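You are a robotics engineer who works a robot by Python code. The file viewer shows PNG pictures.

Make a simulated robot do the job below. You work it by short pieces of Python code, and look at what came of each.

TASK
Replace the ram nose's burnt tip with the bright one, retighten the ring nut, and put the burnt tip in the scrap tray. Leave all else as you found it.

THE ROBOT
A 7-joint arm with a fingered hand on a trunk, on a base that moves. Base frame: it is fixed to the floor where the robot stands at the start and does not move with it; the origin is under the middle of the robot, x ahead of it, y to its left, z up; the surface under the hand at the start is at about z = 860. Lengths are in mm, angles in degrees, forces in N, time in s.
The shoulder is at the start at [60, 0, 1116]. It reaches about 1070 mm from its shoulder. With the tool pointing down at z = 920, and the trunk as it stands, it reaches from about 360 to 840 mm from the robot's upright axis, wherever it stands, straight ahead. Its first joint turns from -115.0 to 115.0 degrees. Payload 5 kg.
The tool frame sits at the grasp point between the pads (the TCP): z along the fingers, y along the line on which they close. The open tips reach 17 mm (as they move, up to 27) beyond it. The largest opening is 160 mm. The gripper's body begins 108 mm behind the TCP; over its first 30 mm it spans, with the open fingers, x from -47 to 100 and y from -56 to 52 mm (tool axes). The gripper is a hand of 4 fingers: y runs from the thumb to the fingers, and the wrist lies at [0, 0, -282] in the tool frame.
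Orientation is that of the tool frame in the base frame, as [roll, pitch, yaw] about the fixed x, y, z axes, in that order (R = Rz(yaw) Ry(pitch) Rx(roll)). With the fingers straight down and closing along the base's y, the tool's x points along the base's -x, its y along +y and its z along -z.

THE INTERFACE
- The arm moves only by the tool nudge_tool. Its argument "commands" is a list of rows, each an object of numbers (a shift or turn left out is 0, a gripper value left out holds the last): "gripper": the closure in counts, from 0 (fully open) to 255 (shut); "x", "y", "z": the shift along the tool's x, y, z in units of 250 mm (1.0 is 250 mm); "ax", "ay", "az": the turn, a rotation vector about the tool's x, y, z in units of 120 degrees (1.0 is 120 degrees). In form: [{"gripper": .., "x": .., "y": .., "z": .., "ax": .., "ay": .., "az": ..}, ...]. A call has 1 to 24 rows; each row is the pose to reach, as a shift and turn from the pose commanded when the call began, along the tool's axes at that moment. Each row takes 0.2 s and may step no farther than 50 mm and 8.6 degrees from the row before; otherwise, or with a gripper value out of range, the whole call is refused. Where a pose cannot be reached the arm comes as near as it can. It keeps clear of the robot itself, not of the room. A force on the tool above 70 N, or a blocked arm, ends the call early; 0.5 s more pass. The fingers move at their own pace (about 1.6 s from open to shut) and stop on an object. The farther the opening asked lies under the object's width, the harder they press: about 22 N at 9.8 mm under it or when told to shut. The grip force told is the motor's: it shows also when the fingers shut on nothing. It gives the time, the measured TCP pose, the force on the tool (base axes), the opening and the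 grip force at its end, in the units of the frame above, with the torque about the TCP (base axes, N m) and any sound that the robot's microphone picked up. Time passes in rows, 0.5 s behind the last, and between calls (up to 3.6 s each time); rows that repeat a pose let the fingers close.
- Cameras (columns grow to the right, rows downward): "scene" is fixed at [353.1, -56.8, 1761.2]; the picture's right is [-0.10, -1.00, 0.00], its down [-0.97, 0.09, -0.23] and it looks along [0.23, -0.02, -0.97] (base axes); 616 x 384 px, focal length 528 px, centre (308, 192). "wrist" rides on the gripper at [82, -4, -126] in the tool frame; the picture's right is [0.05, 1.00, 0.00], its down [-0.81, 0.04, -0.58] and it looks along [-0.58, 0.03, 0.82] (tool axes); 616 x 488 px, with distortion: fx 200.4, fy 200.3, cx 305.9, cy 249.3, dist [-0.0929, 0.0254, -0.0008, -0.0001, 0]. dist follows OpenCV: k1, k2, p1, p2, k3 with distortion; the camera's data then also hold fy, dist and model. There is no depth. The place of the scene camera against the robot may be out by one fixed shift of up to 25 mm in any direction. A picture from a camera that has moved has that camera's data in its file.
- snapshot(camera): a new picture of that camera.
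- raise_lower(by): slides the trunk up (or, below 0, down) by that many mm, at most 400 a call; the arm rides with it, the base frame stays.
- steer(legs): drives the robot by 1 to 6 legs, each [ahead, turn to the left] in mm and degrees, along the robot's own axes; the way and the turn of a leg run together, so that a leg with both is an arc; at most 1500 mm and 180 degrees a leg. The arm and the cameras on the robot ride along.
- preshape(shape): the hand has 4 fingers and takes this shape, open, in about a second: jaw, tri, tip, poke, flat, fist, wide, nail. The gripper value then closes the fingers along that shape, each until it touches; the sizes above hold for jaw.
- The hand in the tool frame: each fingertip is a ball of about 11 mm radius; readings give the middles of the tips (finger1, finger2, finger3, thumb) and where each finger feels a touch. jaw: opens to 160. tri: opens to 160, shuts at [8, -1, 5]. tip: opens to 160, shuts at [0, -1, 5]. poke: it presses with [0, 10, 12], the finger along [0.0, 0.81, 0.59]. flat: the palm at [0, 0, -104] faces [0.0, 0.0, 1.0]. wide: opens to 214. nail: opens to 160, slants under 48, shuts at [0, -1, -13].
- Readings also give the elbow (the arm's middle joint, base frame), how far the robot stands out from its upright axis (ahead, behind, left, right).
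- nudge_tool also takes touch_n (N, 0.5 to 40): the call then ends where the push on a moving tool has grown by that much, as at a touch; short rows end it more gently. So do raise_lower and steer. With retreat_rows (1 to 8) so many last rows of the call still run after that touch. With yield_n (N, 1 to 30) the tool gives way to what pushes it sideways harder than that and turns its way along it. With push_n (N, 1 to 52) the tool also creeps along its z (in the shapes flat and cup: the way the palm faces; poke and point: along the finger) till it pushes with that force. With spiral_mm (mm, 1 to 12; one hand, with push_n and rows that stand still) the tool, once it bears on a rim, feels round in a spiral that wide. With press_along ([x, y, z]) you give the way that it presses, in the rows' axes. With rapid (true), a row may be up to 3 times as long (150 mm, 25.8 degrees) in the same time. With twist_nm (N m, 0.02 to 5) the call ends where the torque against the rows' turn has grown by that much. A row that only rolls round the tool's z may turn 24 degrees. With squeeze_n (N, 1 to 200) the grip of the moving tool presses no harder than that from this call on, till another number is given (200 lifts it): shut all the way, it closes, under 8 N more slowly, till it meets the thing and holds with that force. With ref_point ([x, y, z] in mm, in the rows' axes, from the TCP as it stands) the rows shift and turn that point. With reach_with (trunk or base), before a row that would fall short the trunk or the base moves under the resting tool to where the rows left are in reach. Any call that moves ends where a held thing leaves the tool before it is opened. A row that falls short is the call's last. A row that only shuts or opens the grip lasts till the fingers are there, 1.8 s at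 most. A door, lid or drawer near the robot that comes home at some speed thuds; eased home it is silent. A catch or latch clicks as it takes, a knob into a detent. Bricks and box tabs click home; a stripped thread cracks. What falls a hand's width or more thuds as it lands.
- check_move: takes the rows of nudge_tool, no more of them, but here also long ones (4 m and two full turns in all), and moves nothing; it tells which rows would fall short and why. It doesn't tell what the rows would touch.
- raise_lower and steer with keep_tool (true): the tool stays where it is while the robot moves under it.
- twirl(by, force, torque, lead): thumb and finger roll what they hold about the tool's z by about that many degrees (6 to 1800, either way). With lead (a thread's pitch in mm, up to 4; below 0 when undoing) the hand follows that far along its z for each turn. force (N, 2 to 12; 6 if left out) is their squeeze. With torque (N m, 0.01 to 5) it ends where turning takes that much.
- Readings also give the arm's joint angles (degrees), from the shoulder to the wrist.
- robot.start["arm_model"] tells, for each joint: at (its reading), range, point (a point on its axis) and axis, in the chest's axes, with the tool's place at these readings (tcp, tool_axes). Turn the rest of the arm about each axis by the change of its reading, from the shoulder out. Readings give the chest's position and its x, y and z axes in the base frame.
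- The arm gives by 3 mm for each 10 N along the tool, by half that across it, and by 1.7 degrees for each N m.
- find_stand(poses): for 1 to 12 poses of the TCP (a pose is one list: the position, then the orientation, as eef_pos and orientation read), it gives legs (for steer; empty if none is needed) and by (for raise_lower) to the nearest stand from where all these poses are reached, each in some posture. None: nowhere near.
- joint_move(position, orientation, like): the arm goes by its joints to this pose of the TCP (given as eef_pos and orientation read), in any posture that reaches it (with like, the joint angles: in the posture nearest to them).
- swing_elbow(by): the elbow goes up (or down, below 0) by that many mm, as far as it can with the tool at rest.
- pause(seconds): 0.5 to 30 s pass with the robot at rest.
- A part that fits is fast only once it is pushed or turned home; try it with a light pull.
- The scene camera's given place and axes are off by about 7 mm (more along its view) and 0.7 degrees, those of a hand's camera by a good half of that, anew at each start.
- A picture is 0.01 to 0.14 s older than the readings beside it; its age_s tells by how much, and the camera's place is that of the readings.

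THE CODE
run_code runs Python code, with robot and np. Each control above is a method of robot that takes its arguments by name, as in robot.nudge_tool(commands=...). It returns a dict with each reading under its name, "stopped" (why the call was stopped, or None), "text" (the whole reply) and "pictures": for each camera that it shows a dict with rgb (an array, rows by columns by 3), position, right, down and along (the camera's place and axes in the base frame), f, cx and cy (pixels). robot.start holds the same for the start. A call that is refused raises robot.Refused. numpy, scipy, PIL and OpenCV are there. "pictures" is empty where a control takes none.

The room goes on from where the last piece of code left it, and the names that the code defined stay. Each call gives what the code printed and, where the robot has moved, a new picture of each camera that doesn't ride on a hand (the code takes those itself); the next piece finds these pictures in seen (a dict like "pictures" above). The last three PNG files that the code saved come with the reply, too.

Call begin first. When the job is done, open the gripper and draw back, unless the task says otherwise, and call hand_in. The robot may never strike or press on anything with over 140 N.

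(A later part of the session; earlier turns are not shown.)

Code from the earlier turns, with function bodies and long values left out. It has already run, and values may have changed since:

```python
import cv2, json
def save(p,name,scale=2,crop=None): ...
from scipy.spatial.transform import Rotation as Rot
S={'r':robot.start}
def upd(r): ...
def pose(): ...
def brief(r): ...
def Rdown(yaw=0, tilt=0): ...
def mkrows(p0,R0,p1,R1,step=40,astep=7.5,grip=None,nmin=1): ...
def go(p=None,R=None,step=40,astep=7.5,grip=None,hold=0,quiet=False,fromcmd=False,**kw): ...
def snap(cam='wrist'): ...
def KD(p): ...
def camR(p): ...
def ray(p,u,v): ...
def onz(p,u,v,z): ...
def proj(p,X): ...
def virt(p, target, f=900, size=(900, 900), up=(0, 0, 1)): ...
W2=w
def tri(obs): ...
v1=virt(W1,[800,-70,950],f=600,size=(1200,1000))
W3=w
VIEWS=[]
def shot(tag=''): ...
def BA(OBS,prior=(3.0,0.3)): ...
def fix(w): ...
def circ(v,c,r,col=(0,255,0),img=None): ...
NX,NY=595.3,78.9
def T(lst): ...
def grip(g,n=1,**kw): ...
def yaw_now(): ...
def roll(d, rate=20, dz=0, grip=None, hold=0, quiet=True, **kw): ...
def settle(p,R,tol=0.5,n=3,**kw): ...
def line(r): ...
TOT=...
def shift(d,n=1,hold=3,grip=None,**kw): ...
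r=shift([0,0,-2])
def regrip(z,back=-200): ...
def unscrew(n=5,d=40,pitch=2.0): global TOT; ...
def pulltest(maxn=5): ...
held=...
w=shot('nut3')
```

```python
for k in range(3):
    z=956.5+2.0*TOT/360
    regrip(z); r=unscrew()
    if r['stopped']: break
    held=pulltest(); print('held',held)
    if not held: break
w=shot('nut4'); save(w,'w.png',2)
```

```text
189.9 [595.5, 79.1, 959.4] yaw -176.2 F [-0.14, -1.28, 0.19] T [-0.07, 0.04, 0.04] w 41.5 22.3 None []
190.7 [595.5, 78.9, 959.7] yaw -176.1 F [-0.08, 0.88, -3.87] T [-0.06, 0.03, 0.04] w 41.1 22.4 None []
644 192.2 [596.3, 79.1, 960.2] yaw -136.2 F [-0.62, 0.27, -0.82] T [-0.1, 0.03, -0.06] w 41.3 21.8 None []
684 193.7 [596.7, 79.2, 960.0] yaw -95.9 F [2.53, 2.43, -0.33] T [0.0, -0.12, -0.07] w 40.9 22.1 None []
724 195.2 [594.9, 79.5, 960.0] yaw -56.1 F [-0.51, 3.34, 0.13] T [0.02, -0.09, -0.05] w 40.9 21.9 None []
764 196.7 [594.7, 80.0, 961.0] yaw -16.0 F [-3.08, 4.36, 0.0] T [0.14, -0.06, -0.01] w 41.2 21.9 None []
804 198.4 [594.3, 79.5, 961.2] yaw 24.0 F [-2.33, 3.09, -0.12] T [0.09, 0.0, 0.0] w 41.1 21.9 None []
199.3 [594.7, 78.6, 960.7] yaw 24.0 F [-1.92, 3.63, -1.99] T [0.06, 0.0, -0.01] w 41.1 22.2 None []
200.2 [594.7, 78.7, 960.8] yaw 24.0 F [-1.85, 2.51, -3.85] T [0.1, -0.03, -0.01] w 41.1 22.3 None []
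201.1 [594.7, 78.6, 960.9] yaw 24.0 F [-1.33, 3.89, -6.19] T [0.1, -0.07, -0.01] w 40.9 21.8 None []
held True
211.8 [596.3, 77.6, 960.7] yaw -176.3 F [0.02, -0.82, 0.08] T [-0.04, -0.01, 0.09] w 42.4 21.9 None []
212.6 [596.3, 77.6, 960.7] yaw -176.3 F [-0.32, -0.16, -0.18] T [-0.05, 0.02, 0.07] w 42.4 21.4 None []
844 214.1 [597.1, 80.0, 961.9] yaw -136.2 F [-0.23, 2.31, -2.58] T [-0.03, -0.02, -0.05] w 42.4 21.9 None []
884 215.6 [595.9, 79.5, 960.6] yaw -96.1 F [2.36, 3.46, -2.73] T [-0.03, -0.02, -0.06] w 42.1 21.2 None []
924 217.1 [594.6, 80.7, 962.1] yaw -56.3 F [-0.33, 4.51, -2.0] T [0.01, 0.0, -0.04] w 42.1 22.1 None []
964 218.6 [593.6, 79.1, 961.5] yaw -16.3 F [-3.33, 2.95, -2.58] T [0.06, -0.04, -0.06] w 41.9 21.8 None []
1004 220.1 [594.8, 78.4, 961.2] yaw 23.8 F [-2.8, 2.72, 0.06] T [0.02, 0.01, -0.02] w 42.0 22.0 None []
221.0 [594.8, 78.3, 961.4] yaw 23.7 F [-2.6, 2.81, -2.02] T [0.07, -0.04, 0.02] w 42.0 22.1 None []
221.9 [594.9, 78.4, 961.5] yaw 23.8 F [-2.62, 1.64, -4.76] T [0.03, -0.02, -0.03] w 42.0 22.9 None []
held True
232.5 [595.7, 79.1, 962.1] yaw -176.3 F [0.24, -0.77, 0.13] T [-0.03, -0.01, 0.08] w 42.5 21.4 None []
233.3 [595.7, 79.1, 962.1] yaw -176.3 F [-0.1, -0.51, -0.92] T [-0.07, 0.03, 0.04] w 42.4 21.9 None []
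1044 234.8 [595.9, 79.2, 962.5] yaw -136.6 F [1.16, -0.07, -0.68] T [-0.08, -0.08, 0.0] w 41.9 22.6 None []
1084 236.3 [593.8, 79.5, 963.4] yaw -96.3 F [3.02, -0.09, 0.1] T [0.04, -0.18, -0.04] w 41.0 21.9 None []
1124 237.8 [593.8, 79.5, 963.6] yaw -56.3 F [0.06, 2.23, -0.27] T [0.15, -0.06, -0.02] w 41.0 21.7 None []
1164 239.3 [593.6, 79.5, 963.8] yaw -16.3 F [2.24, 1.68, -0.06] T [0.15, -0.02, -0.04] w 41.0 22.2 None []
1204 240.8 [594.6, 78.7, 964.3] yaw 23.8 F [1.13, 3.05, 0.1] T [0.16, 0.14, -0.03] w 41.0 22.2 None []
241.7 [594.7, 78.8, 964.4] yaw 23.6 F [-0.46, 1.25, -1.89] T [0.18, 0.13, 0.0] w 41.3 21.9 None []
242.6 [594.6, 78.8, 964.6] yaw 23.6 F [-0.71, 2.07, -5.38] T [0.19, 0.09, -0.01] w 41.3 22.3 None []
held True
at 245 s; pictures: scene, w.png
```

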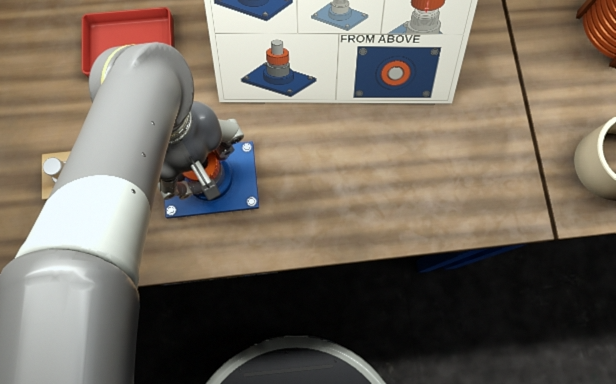

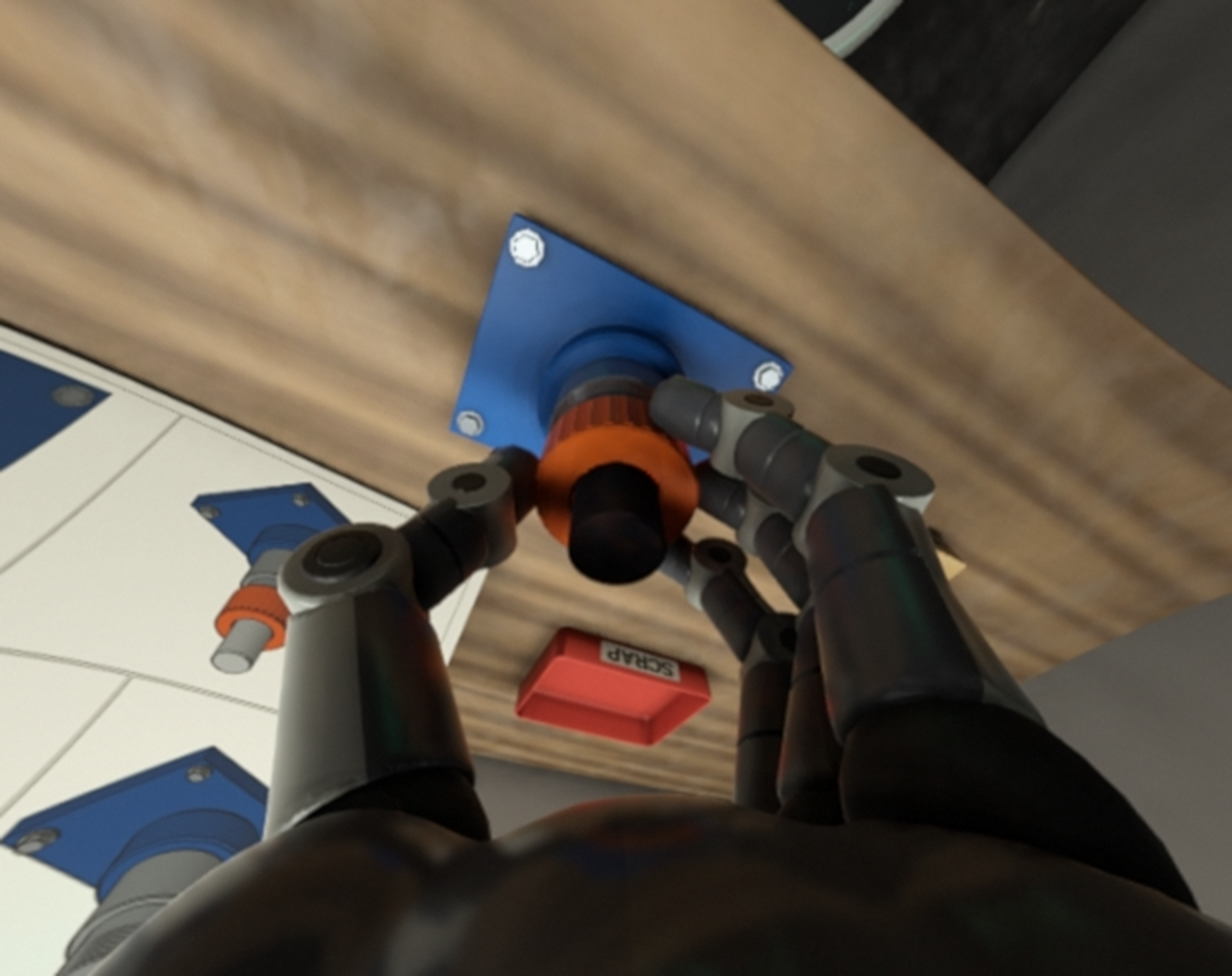

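```python
for k in range(3):
    z=956.5+2.0*TOT/360
    regrip(z); r=unscrew()
    if r['stopped']: break
    held=pulltest(); print('held',held)
    if not held: break
w=shot('nut5'); save(w,'w.png',2)
```

```text
253.8 [596.3, 80.1, 962.0] yaw -176.4 F [-0.19, -0.32, 0.05] T [-0.01, -0.02, 0.01] w 41.4 22.2 None []
254.6 [596.3, 80.1, 962.1] yaw -176.4 F [-0.38, -0.31, -1.84] T [-0.02, 0.01, 0.04] w 41.4 22.4 None []
1244 256.1 [595.8, 80.5, 962.4] yaw -136.1 F [-3.15, -0.09, -1.86] T [-0.06, 0.0, -0.05] w 41.5 21.8 None []
1284 257.6 [594.5, 79.4, 963.5] yaw -96.3 F [-4.04, 0.56, -2.11] T [0.02, -0.02, -0.05] w 41.5 21.6 None []
1324 259.1 [594.1, 78.9, 963.7] yaw -56.3 F [-3.99, 0.56, -2.05] T [0.05, 0.02, -0.05] w 41.3 21.9 None []
1364 260.6 [594.3, 78.8, 963.4] yaw -16.5 F [-3.66, -0.58, -2.17] T [0.04, -0.01, -0.06] w 41.3 22.2 None []
1404 262.1 [594.6, 78.3, 963.8] yaw 23.7 F [-3.39, -1.66, -4.33] T [0.09, 0.02, -0.01] w 41.2 22.3 None []
263.0 [594.6, 78.3, 963.8] yaw 23.7 F [-3.44, -1.87, -4.22] T [0.07, 0.0, -0.02] w 41.2 22.2 None []
held True
273.2 [597.7, 78.5, 963.0] yaw -177.0 F [1.98, -1.99, 0.35] T [-0.06, -0.03, -0.03] w 40.6 22.1 None []
274.2 [597.8, 78.6, 963.0] yaw -177.0 F [2.75, -1.52, -0.67] T [-0.11, -0.01, -0.07] w 40.3 22.1 None []
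1444 275.7 [598.0, 81.4, 965.3] yaw -137.1 F [2.07, 2.11, -1.4] T [-0.01, -0.02, -0.02] w 40.0 22.2 None []
1484 277.2 [595.7, 81.9, 965.0] yaw -97.1 F [-0.06, 4.1, -0.58] T [-0.02, 0.01, -0.01] w 40.0 22.0 None []
1524 278.7 [595.3, 82.4, 965.8] yaw -57.3 F [-4.37, 4.51, -0.55] T [0.01, 0.02, -0.04] w 40.0 22.1 None []
1564 280.2 [591.8, 80.2, 966.4] yaw -17.3 F [-7.51, 3.3, -0.16] T [0.02, 0.03, 0.02] w 40.0 22.3 None []
1604 281.7 [593.4, 78.3, 965.7] yaw 22.6 F [-7.34, -0.91, -1.28] T [-0.01, -0.01, -0.01] w 39.7 22.0 None []
282.6 [593.6, 78.3, 965.8] yaw 22.5 F [-8.83, -1.92, -1.38] T [-0.01, 0.02, 0.04] w 39.4 21.7 None []
283.5 [592.7, 78.5, 965.3] yaw 22.6 F [-9.02, -0.75, -3.74] T [0.03, -0.01, 0.02] w 39.4 21.8 None []
284.4 [592.6, 78.8, 965.7] yaw 22.7 F [-7.41, -0.78, -4.41] T [-0.06, 0.07, 0.04] w 39.4 21.9 None []
held True
294.9 [595.4, 78.7, 965.0] yaw -177.3 F [-0.09, -0.17, -0.1] T [-0.04, -0.01, 0.03] w 41.7 22.0 None []
295.8 [595.4, 78.5, 965.3] yaw -177.3 F [-0.77, 0.63, -1.24] T [0.04, -0.03, 0.04] w 41.6 21.4 None []
1644 297.3 [595.3, 79.4, 966.3] yaw -137.1 F [-0.11, 0.38, -1.25] T [-0.02, 0.02, 0.01] w 41.3 22.0 None []
1684 298.8 [595.3, 79.7, 966.2] yaw -97.1 F [-1.25, 0.71, -1.31] T [0.01, 0.01, -0.02] w 41.3 22.4 None []
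1724 300.3 [595.1, 79.8, 966.2] yaw -57.0 F [-0.37, 0.71, -1.11] T [0.0, 0.06, -0.03] w 41.7 22.7 None []
1764 301.8 [594.8, 79.9, 966.5] yaw -17.1 F [-0.85, 1.11, -1.29] T [-0.02, 0.01, 0.01] w 41.7 22.0 None []
1804 303.3 [595.6, 78.3, 966.5] yaw 22.9 F [-1.19, 1.22, -1.61] T [-0.02, 0.01, 0.01] w 41.7 21.9 None []
304.2 [595.6, 78.4, 966.4] yaw 22.8 F [-0.57, 0.89, -0.96] T [0.02, 0.0, -0.01] w 41.7 22.0 None []
305.1 [595.4, 79.0, 967.7] yaw 22.8 F [-0.3, -0.08, -2.47] T [-0.01, 0.02, -0.02] w 41.7 21.9 None []
306.0 [595.5, 78.0, 970.5] yaw 22.8 F [-0.36, 0.56, -2.04] T [0.02, 0.0, -0.01] w 41.7 22.2 None []
306.9 [595.6, 79.6, 971.8] yaw 22.8 F [-0.54, -0.12, -2.33] T [0.0, -0.03, 0.0] w 41.7 21.6 None []
307.8 [595.6, 79.6, 971.8] yaw 22.8 F [-0.25, 0.19, -2.01] T [-0.03, 0.03, 0.03] w 41.7 22.1 None []
held False
at 309 s; pictures: scene, w.png
```

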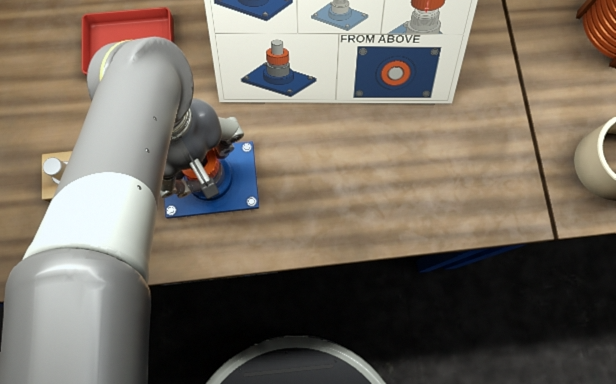

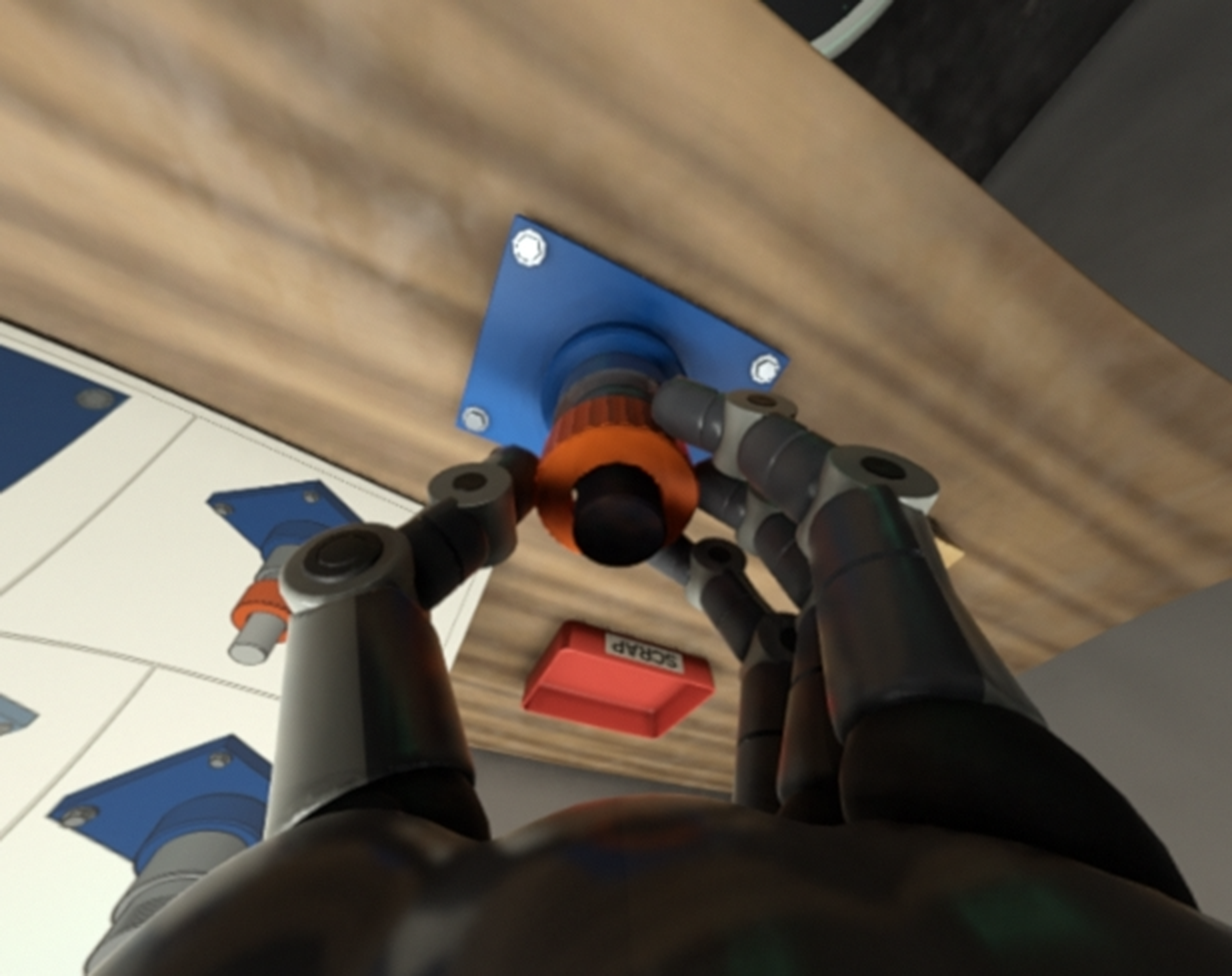

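```python
NUTOFF=pose()
for i in range(4):
    r=shift([0,0,8],n=4,hold=2,touch_n=5); line(r)
    if r['stopped']: break
if not r['stopped']:
    r=shift([0,0,40],n=5,hold=2,touch_n=5); line(r)
w=shot('nut6'); save(w,'w.png',2)
```

```text
310.2 [595.0, 79.7, 980.8] yaw 22.8 F [0.34, 0.18, -2.13] T [0.03, -0.01, 0.02] w 41.7 22.2 None []
311.6 [595.8, 79.8, 990.4] yaw 22.8 F [-0.64, 0.32, -2.15] T [0.02, 0.0, 0.0] w 41.7 21.9 None []
313.0 [596.5, 79.1, 997.0] yaw 22.8 F [0.01, 0.03, -2.01] T [0.02, -0.04, 0.0] w 41.7 22.5 None []
314.4 [596.7, 78.5, 1005.4] yaw 22.8 F [0.14, 0.25, -1.82] T [0.0, -0.03, -0.04] w 41.9 21.9 None []
316.6 [597.1, 77.9, 1046.2] yaw 22.8 F [-0.56, 0.46, -2.21] T [0.01, -0.04, -0.02] w 41.9 22.0 None []
at 318 s; pictures: scene, w.png
```

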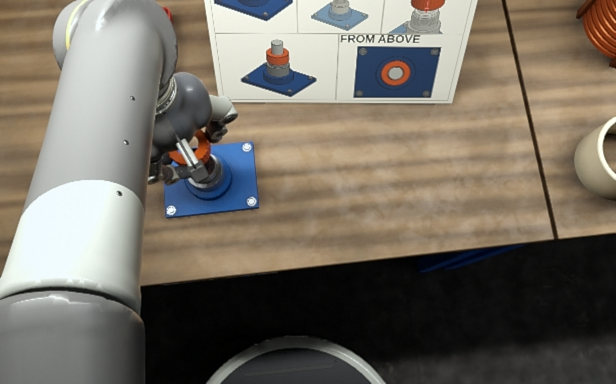

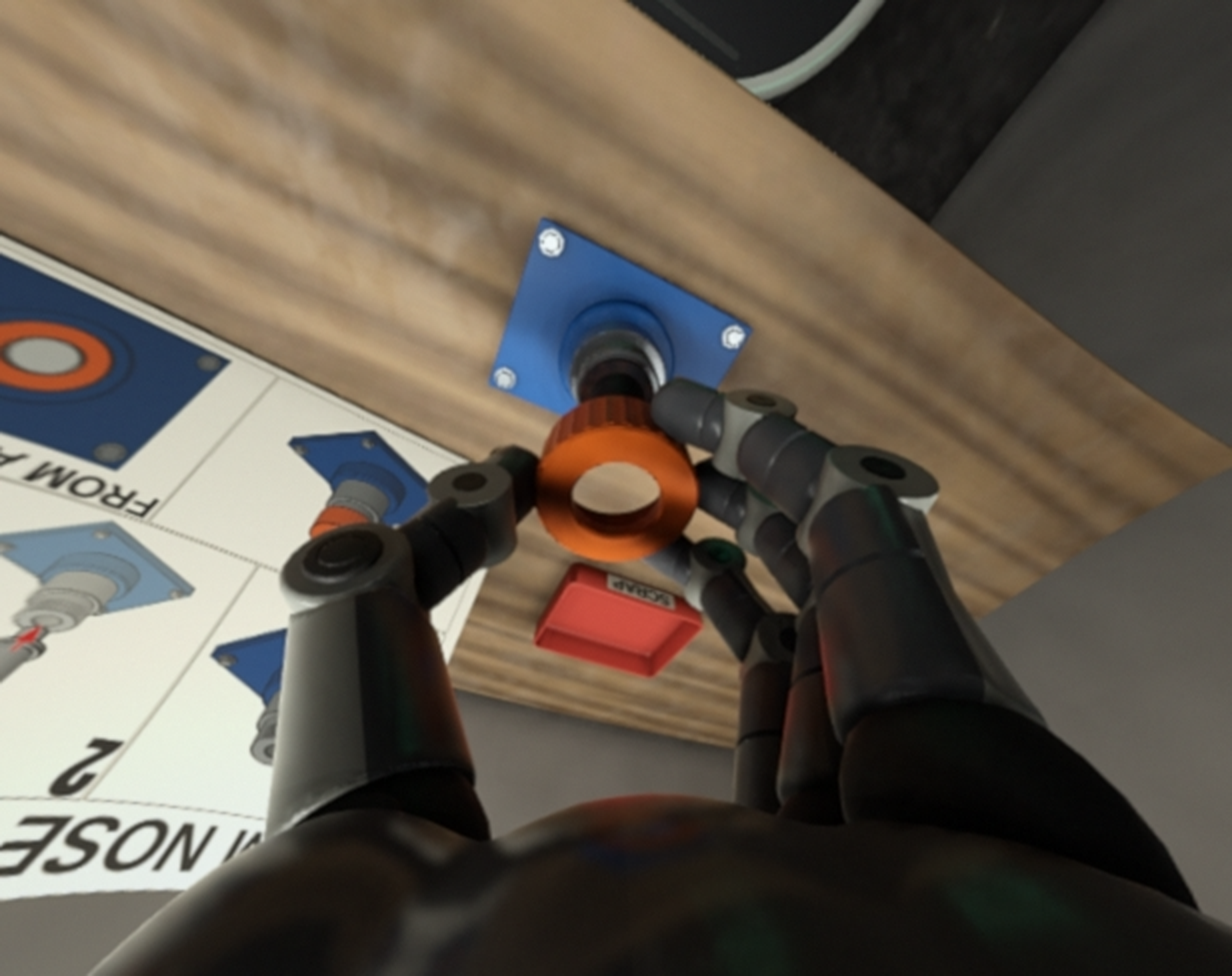

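```python
NUTW=w
PX,PY=570,-140
r=go([PX,PY,1046],Rdown(0),step=25,quiet=True); line(r)
r=go([PX,PY,900],Rdown(0),step=25,quiet=True,hold=2); line(r)
r=settle([PX,PY,895],Rdown(0)); brief(r)
r=shift([0,0,-25],n=22,hold=1,touch_n=3); line(r)
r=upd(robot.pause(seconds=1)); line(r); print(r['orientation'],r.get('touch'))
w=shot('nut7'); save(w,'w.png',2)
```

```text
319.2 [581.7, -25.9, 1045.9] yaw 11.6 F [0.1, 0.2, 1.0] T [0.06, 0.04, 0.02] w 12.9 0.1 stopped in row 6: the held thing left the tool; the commanded pose is now the measured one ['heard: thud']
321.5 [570.6, -140.0, 899.3] yaw 0.3 F [0.33, -0.14, -0.1] T [0.01, -0.02, 0.0] w 0.1 21.8 None []
{'clock': 323.0, 'eef_pos': [569.6, -140.8, 894.7], 'orientation': [179.9, -0.1, -179.7], 'contact_force': [0.7, -0.6, 0.2], 'wrist_torque': [-0.01, 0.0, -0.01], 'grip_width': 0.1, 'grip_force': 22.4, 'stopped': None}
  | joints allow a turn about the tool's z of: [360.0, -80.0]
326.9 [568.8, -140.6, 878.7] yaw 0.3 F [0.1, -0.4, 1.2] T [0.04, -0.02, -0.01] w 0.1 22.1 stopped in row 17: the force on the tool changed by as much as was asked; the commanded pose now lies on the row's line, as far along as the tool got []
327.9 [568.8, -140.6, 878.7] yaw 0.3 F [-0.32, 0.0, 1.24] T [0.03, -0.01, 0.05] w 0.1 22.0 None []
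[179.9, -0.1, -179.7] None
at 329 s; pictures: scene, w.png
```

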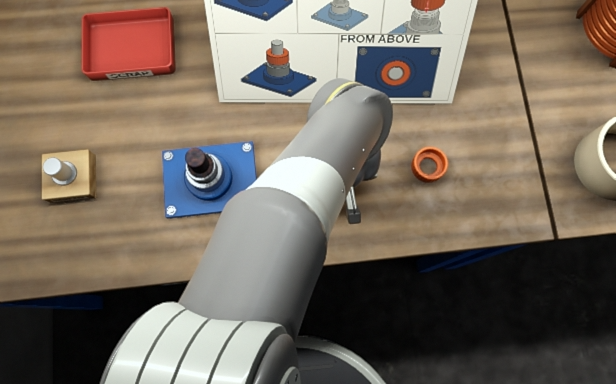

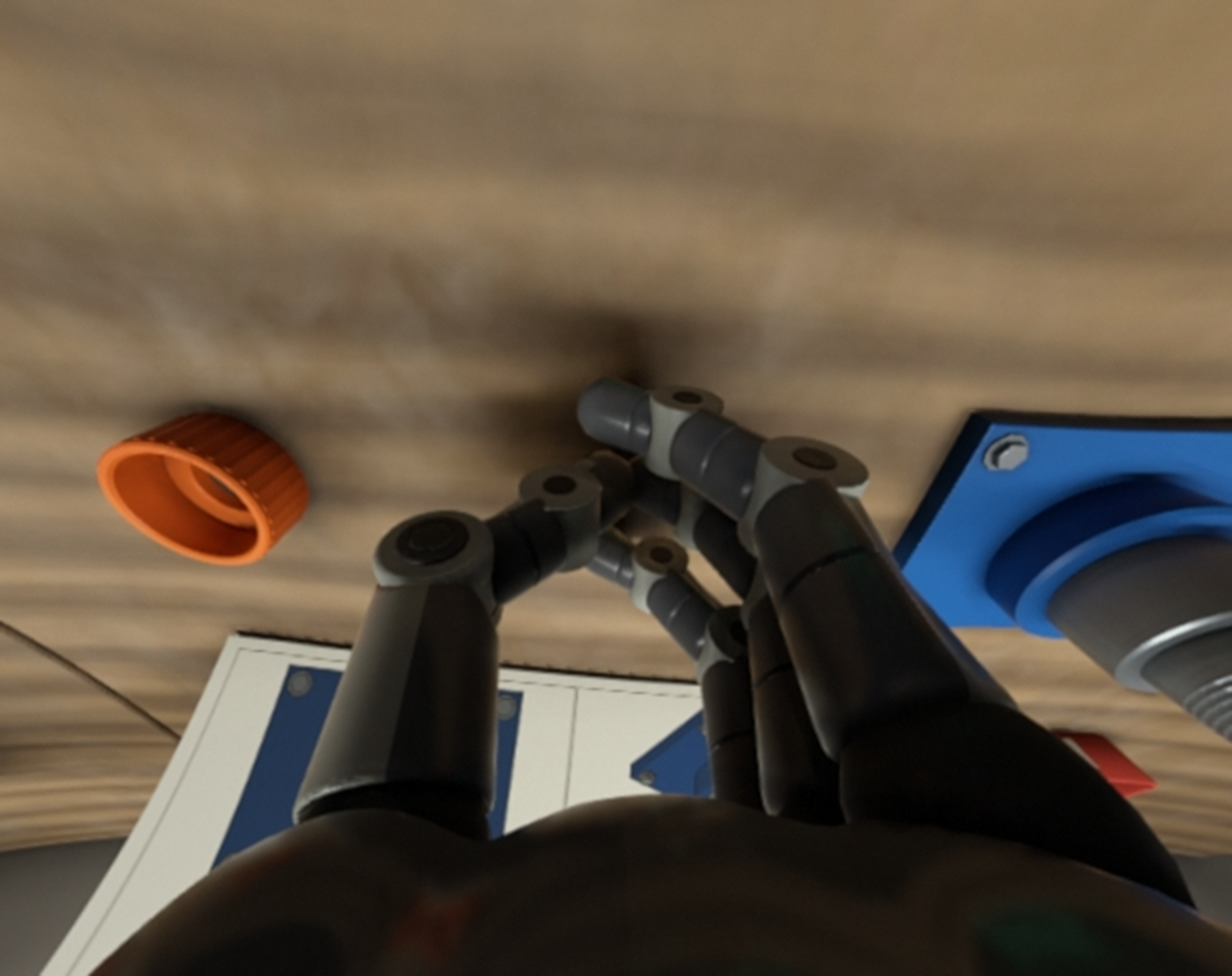

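```python
class Halt(Exception): pass
def ck(r):
    if r['stopped']: line(r); raise Halt(r['stopped'])
    return r
TZ=861.7
ck(shift([0,0,60],n=3,hold=0)); r=grip(60,2)
print(onz(seen['scene'],430,162,888))
ck(go([570,-285,970],Rdown(0),quiet=True)); n0=shot('n0')
ck(go([570,-285,970],Rdown(-90),quiet=True)); n1=shot('n1')
ck(go([570,-285,970],Rdown(0),quiet=True))
ck(go([520,-285,950],Rdown(0,20),quiet=True)); n2=shot('n2'); print(S['r']['joint angles'])
VN=[virt(fix(w),[570,-290,880],f=1000,size=(500,500),up=(1,0,0)) for w in (n0,n1,n2)]
save(np.hstack([v['rgb'] for v in VN]),'m.png',1); save(n0,'w.png',1.5)
```

```text
[ 591.61784223 -291.47304754  888.        ]
[23.1, 19.0, -17.1, 117.6, 24.6, 38.0, -165.4]
at 345 s; pictures: scene, m.png, w.png
```

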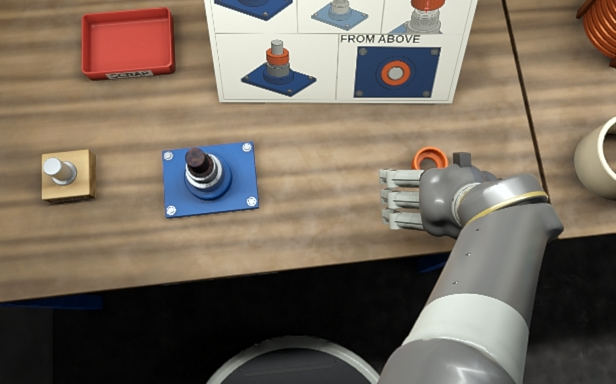

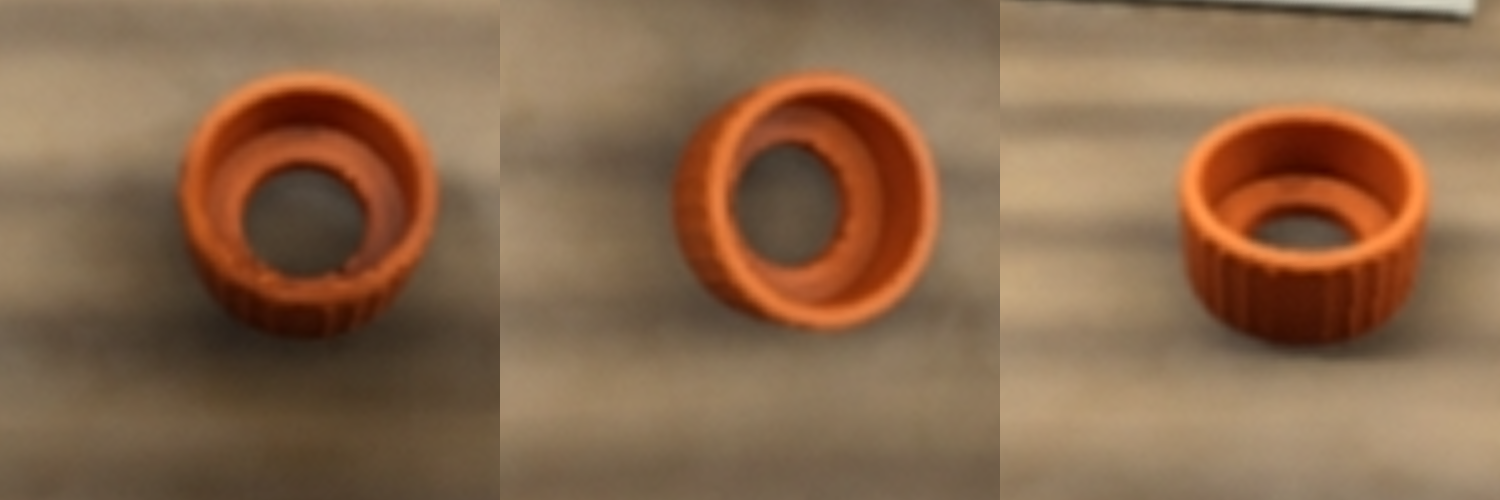

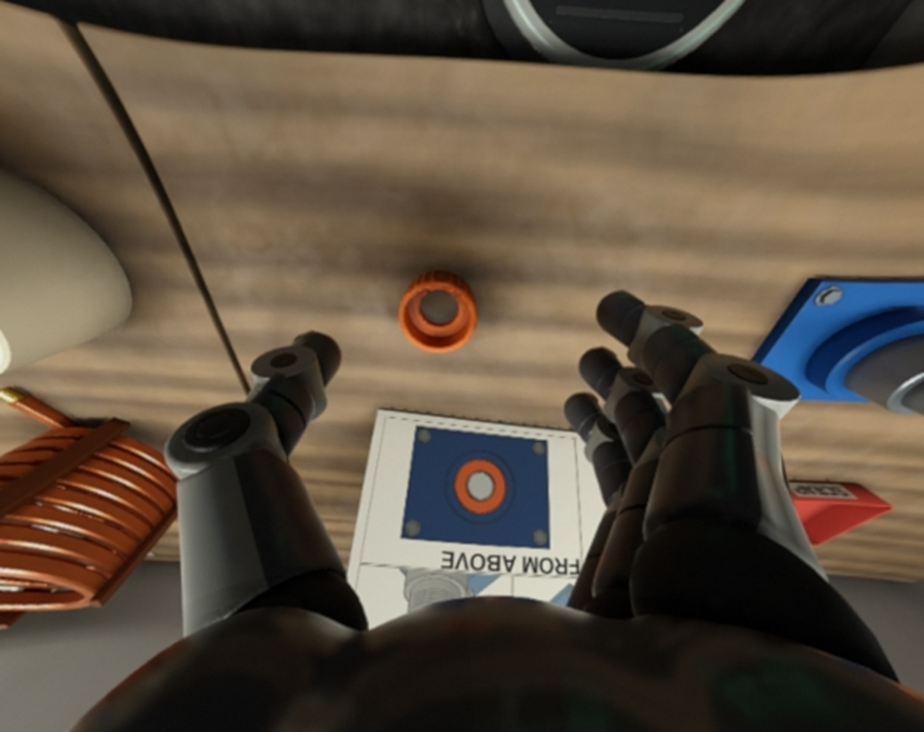

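```python
print('nut rim',tri([(VN[0],310,185),(VN[1],325,200),(VN[2],303,187)]))
for v,(u,vv) in zip(VN,[(310,185),(325,200),(303,187)]): print(onz(v,u,vv,TZ+26).round(1))
v2=virt(W2,[800,-140,980],f=700,size=(1300,1000))
print('card TL',tri([(v1,460,238),(W3,388/1.5,625/1.5)]))
print('card BL',onz(v1,438,631,TZ),'BR',onz(v1,1017,679,TZ), onz(fix(n0),378/1.5,408/1.5,TZ))
print('card "2"',tri([(v1,654,303),(v2,578,205)]),'E',tri([(v1,660,252),(v2,592,108)]))
print('edge',onz(fix(n0),450/1.5,60/1.5,TZ),onz(fix(n0),750/1.5,75/1.5,TZ))
print('crucible base near',onz(fix(n0),131/1.5,300/1.5,TZ))
def Rlean(a,yaw):
    # a>0: wrist leans to the left (+y), fingers point to -y
    return Rot.from_euler('x',-a,degrees=True)*Rdown(yaw)
print(Rlean(30,-90).apply([0,0,1]),Rlean(30,-90).apply([1,0,0]),Rlean(30,-90).apply([0,1,0]))
def chk(poses):
    p0,R0=pose(); rows=[]
    for p,R in poses:
        d=R0.inv().apply(np.array(p,float)-p0); rv=(R0.inv()*R).as_rotvec(degrees=True)
        rows.append({k:float(x) for k,x in zip(('x','y','z','ax','ay','az'),np.r_[d/250,rv/120])})
    print(robot.check_move(commands=rows)['text'])
chk([([578,-300,950],Rdown(0)),([578,-300,950],Rdown(-90)),([578,-300,882],Rlean(-38,-90)),([570,-260,900],Rlean(0,-90)),([570,-260,895],Rlean(55,-90)),([570,-260,900],Rlean(0,-90)),([570,-260,895],Rlean(-52,-90)),([570,-260,882],Rlean(38,-90))])
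```

```text
nut rim (array([ 581.15601713, -303.25998751,  890.57847286]), [0.4, 0.6, 1.0])
[ 582.9 -303.7  887.7]
[ 581.4 -305.4  887.7]
[ 583.7 -302.6  887.7]
card TL (array([ 873.34700916,   39.08433212, 1121.29635802]), [11.7, 11.7])
card BL [745.94384292  56.92424735 861.7       ] BR [ 699.53532656 -368.62127446  861.7       ] [ 699.0224249  -365.46523664  861.7       ]
card "2" (array([ 840.93062049, -109.0642774 , 1092.56215375]), [0.1, 0.1]) E (array([ 861.90790653, -113.48937041, 1124.26726406]), [0.1, 0.1])
edge [ 432.29237346 -299.37996254  861.7       ] [ 429.43218437 -123.98795433  861.7       ]
crucible base near [ 587.65328125 -573.50737327  861.7       ]
[ 1.38777878e-16 -5.00000000e-01 -8.66025404e-01] [-7.63278329e-17  8.66025404e-01 -5.00000000e-01] [1.00000000e+00 1.45716772e-16 8.32667268e-17]
every row is in reach
fingertips at the last pose, as now bent (base frame): [[643.0, -240.0, 859.0], [642.0, -263.0, 878.0], [641.0, -288.0, 895.0], [496.0, -262.0, 879.0]]
at 345 s; pictures: scene
```

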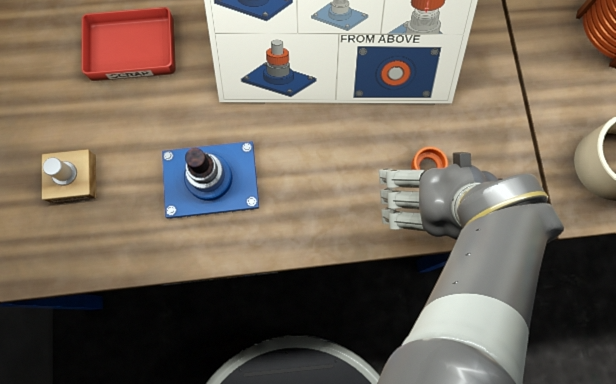

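```python
W0=robot.snapshot(camera='scene')['pictures']['scene']
ck(go([540,-380,1080],Rdown(-30,0),quiet=True)); c0=shot('c0')
ck(go([540,-300,1080],Rdown(-90,0),quiet=True)); c1=shot('c1')
VC=[virt(fix(w),[570,-620,950],f=500,size=(700,700)) for w in (c0,c1)]
save(np.hstack([v['rgb'] for v in VC]),'m.png',1); print(S['r']['joint angles'])
```

```text
[-3.4, 30.3, -49.8, 87.2, -2.3, 87.6, -74.9]
at 351 s; pictures: scene, m.png
```

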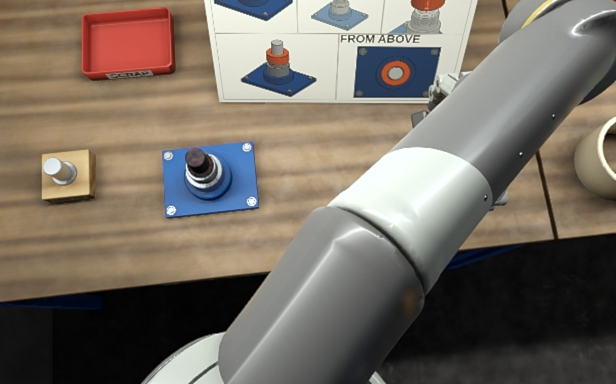

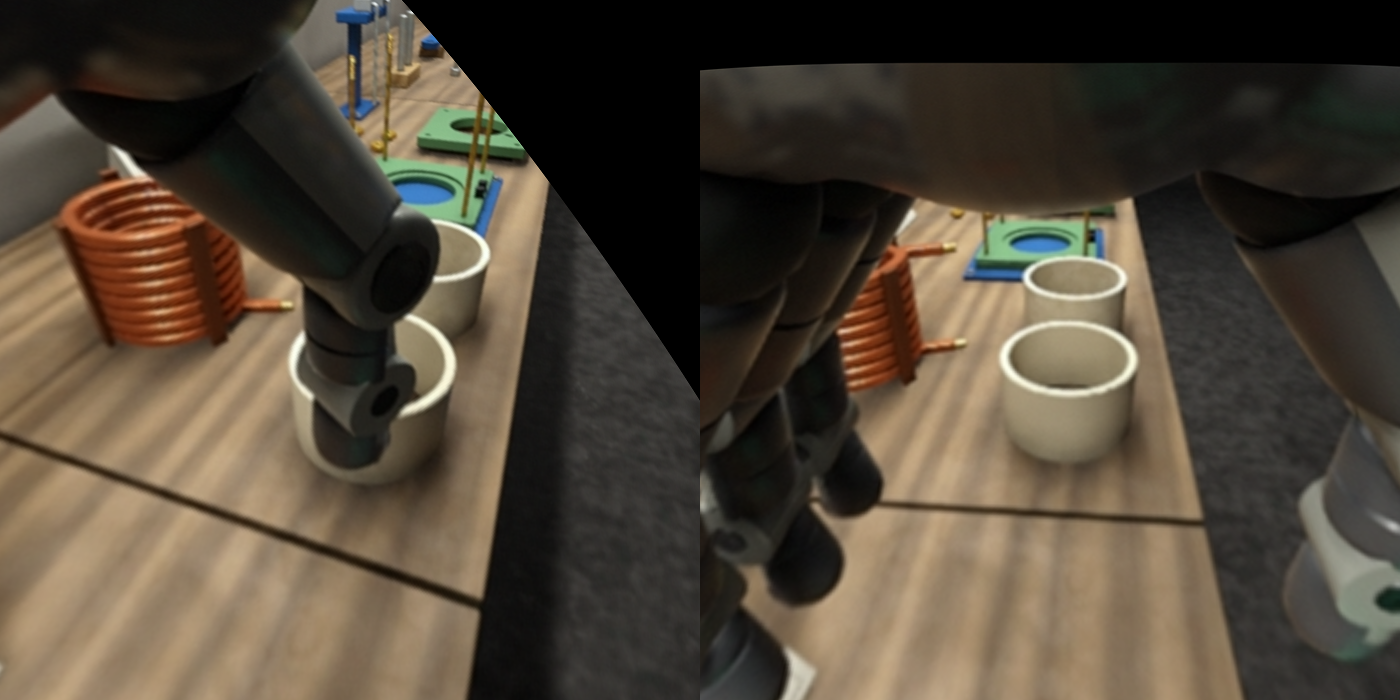

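```python
print(tri([(VC[0],372,365),(VC[1],368,358)]))
r=upd(robot.preshape(shape='tip')); r=grip(110,2)
ck(go([560,-300,1020],Rdown(-90),quiet=True))
ck(roll(-180)); print(S['r']['joint angles'],S['r']['elbow'])
chk([([581,-303,950],Rlean(0,90)),([581,-303,882],Rlean(-36,90)),([570,-270,900],Rlean(0,90)),([570,-270,895],Rlean(54,90)),([570,-270,900],Rlean(0,90)),([570,-270,895],Rlean(-52,90)),([570,-270,882],Rlean(38,90))])
for a in (-52,0,54,0):
    r=ck(go([570,-270,1000],Rlean(a,90),astep=6,quiet=True)); print(a,r['eef_pos'],r['joint angles'],r['elbow'],r['fingertips']); print([l for l in r['text'].split('\n') if 'reach' in l or 'allow' in l])
    if a: save(r['pictures']['scene'],'s%d.png'%a,1.5)
```

```text
(array([ 552.11541424, -619.97000256,  941.02582484]), [1.0, 1.0])
[-17.1, 66.7, -92.4, 89.2, 30.0, 112.5, 70.5] [411.1, 66.9, 1268.6]
every row is in reach
fingertips at the last pose, as now bent (base frame): [[447.0, -287.0, 909.0], [513.0, -274.0, 876.0], [450.0, -241.0, 871.0], [628.0, -272.0, 878.0]]
-52 [568.1, -270.6, 998.5] [27.6, 59.1, -33.4, 60.7, -6.1, 150.8, 58.7] [358.3, -181.5, 1287.2] [[30.3, 121.8, -12.2], [-0.1, 55.7, 6.3], [-29.8, 119.5, -9.8], [0.0, -58.8, 4.5]]
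["joints allow a turn about the tool's z of: [120.0, -290.0]"]
Traceback (most recent call last):
  File "code25", line 9, in <module>
    if a: save(r['pictures']['scene'],'s%d.png'%a,1.5)
               ~~~~~~~~~~~~~^^^^^^^^^
KeyError: 'scene'
at 359 s; pictures: scene
```

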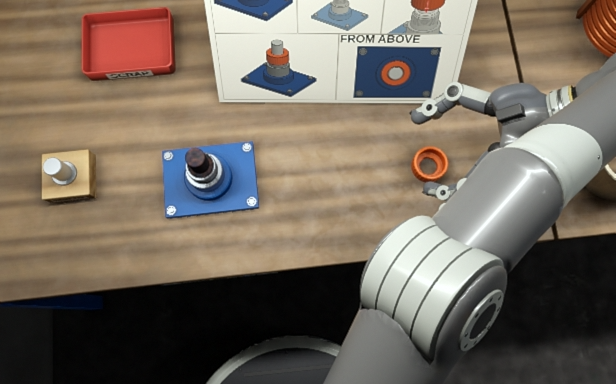

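```python
for a in (0,54):
    r=ck(go([570,-270,1000],Rlean(a,90),astep=6,quiet=True)); print(a,r['eef_pos'],r['joint angles'],r['elbow'],r['fingertips']); print([l for l in r['text'].split('\n') if 'reach' in l or 'allow' in l])
w=shot('l'); save(w,'w.png',1.5)
```

```text
0 [571.4, -271.4, 1000.2] [-17.6, 50.1, -72.3, 91.7, 22.9, 89.9, 91.4] [360.8, 56.2, 1354.5] [[30.3, 121.8, -12.2], [-0.1, 55.7, 6.3], [-29.8, 119.5, -9.8], [0.0, -58.8, 4.5]]
["joints allow a turn about the tool's z of: [140.0, -310.0]"]
54 [569.8, -268.2, 999.7] [-51.3, 83.3, -92.0, 109.8, 33.0, 53.6, 121.9] [329.1, 274.6, 1163.8] [[30.3, 121.8, -12.2], [-0.1, 55.7, 6.3], [-29.8, 119.5, -9.8], [0.0, -58.8, 4.5]]
["joints allow a turn about the tool's z of: [70.0, -360.0]"]
at 365 s; pictures: scene, w.png
```

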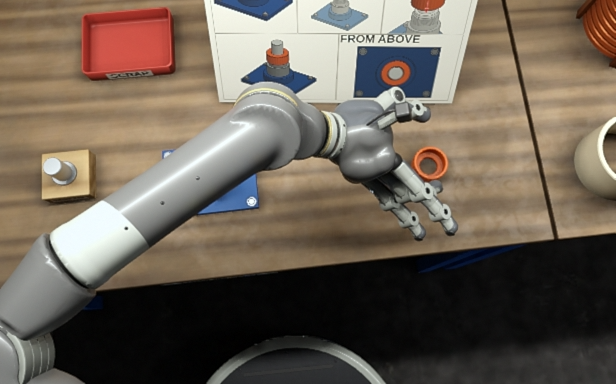

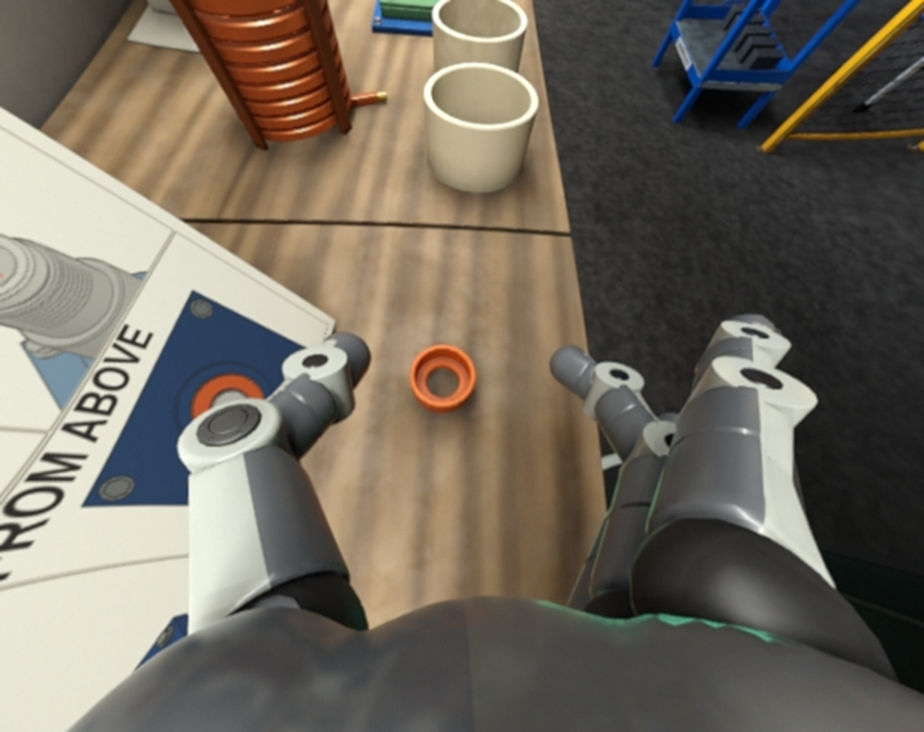

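```python
PIN=np.array([0,-1.3,5.2])
def tcp_for(C,R): return np.array(C,float)-R.apply(PIN)
def pinch_pt():
    p,R=pose(); return p+R.apply(PIN)
def tips_base(r=None):
    r=r or S['r']; p,R=pose(); return (p+R.apply(np.array(r['fingertips']))).round(1)
print(onz(fix(w),443/1.5,377/1.5,890).round(1))
ck(go([575,-300,1000],Rlean(0,90),astep=6,quiet=True))
R1=Rlean(-36,90); C=np.array([581.3,-303.4,877.5])
r=ck(go(tcp_for(C+[0,0,45],R1),R1,astep=6,step=20,quiet=True))
r=settle(tcp_for(C+[0,0,35],R1),R1); print(r['joint angles'],r['elbow'],tips_base())
r=go(tcp_for(C,R1),R1,step=4,touch_n=3,hold=2); print(pinch_pt().round(1),tips_base())
w=shot('f0'); save(w,'w.png',2)
```

```text
[ 581.4 -296.4  890. ]
[20.5, 62.6, -43.8, 64.8, 14.2, 124.0, 71.7] [385.2, -153.3, 1269.7] [[ 455.9 -337.7  908.6]
 [ 521.9 -302.1  911.6]
 [ 458.  -287.5  941.8]
 [ 636.4 -303.1  913.3]]
{'clock': 372.9, 'eef_pos': [581.3, -308.2, 883.2], 'orientation': [-179.9, 35.8, -89.9], 'contact_force': [0.3, -0.4, 0.2], 'wrist_torque': [-0.01, 0.0, 0.01], 'grip_width': 92.0, 'grip_force': 0.0, 'stopped': None}
  | mean force: [0.35, -0.11, -0.47] / joints allow a turn about the tool's z of: [130.0, -290.0]
[ 582.6 -305.2  879. ] [[ 459.5 -340.   875.2]
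 [ 525.6 -304.5  878.1]
 [ 461.8 -289.8  908.4]
 [ 640.1 -305.5  879.6]]
at 374 s; pictures: scene, w.png
```

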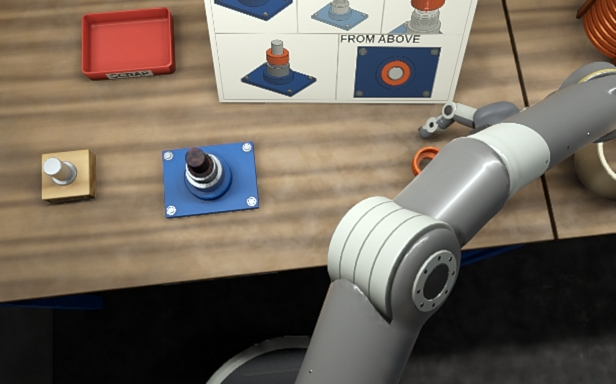

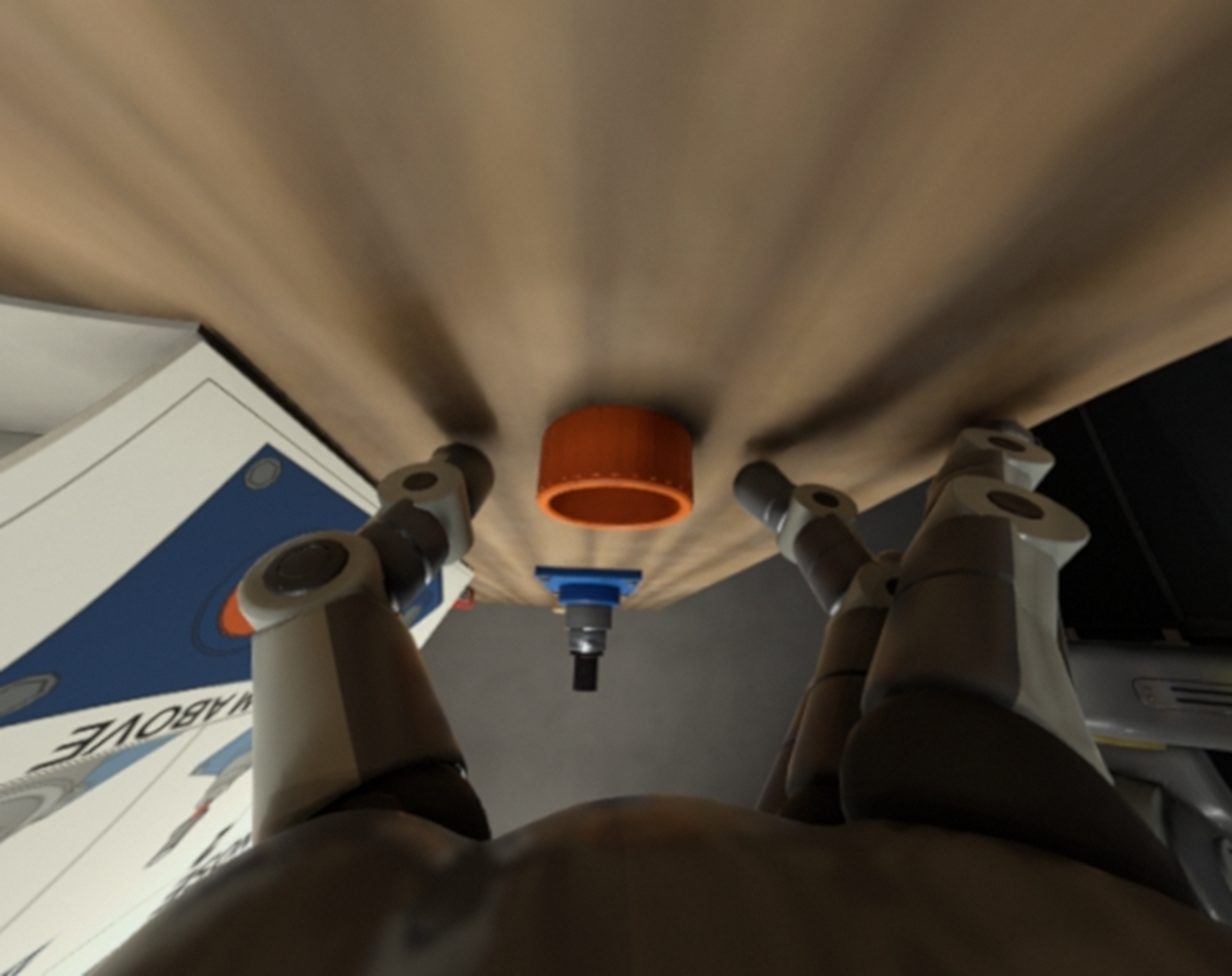

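```python
def overlay(w,C,circles,f=1200,size=(700,500),pts=None,up=(0,0,1)):
    v=virt(fix(w),C,f=f,size=size,up=up)
    for c,r_ in circles: circ(v,c,r_)
    if pts is not None:
        for u in proj(v,pts): cv2.circle(v['rgb'],(int(u[0]),int(u[1])),4,(0,255,255),-1)
    return v
cs=[([581.3,-303.4,889.5],29.3),([581.3,-303.4,862],29.3)]
va=overlay(VIEWS[-1],C,cs,pts=tips_base(),size=(1400,500)); vb=overlay(VIEWS[-2],C,cs); vc=overlay(n2,C,cs)
save(np.vstack([va['rgb'],np.hstack([vb['rgb'],vc['rgb']])]),'m.png',1)
```

```text
at 374 s; pictures: m.png
```

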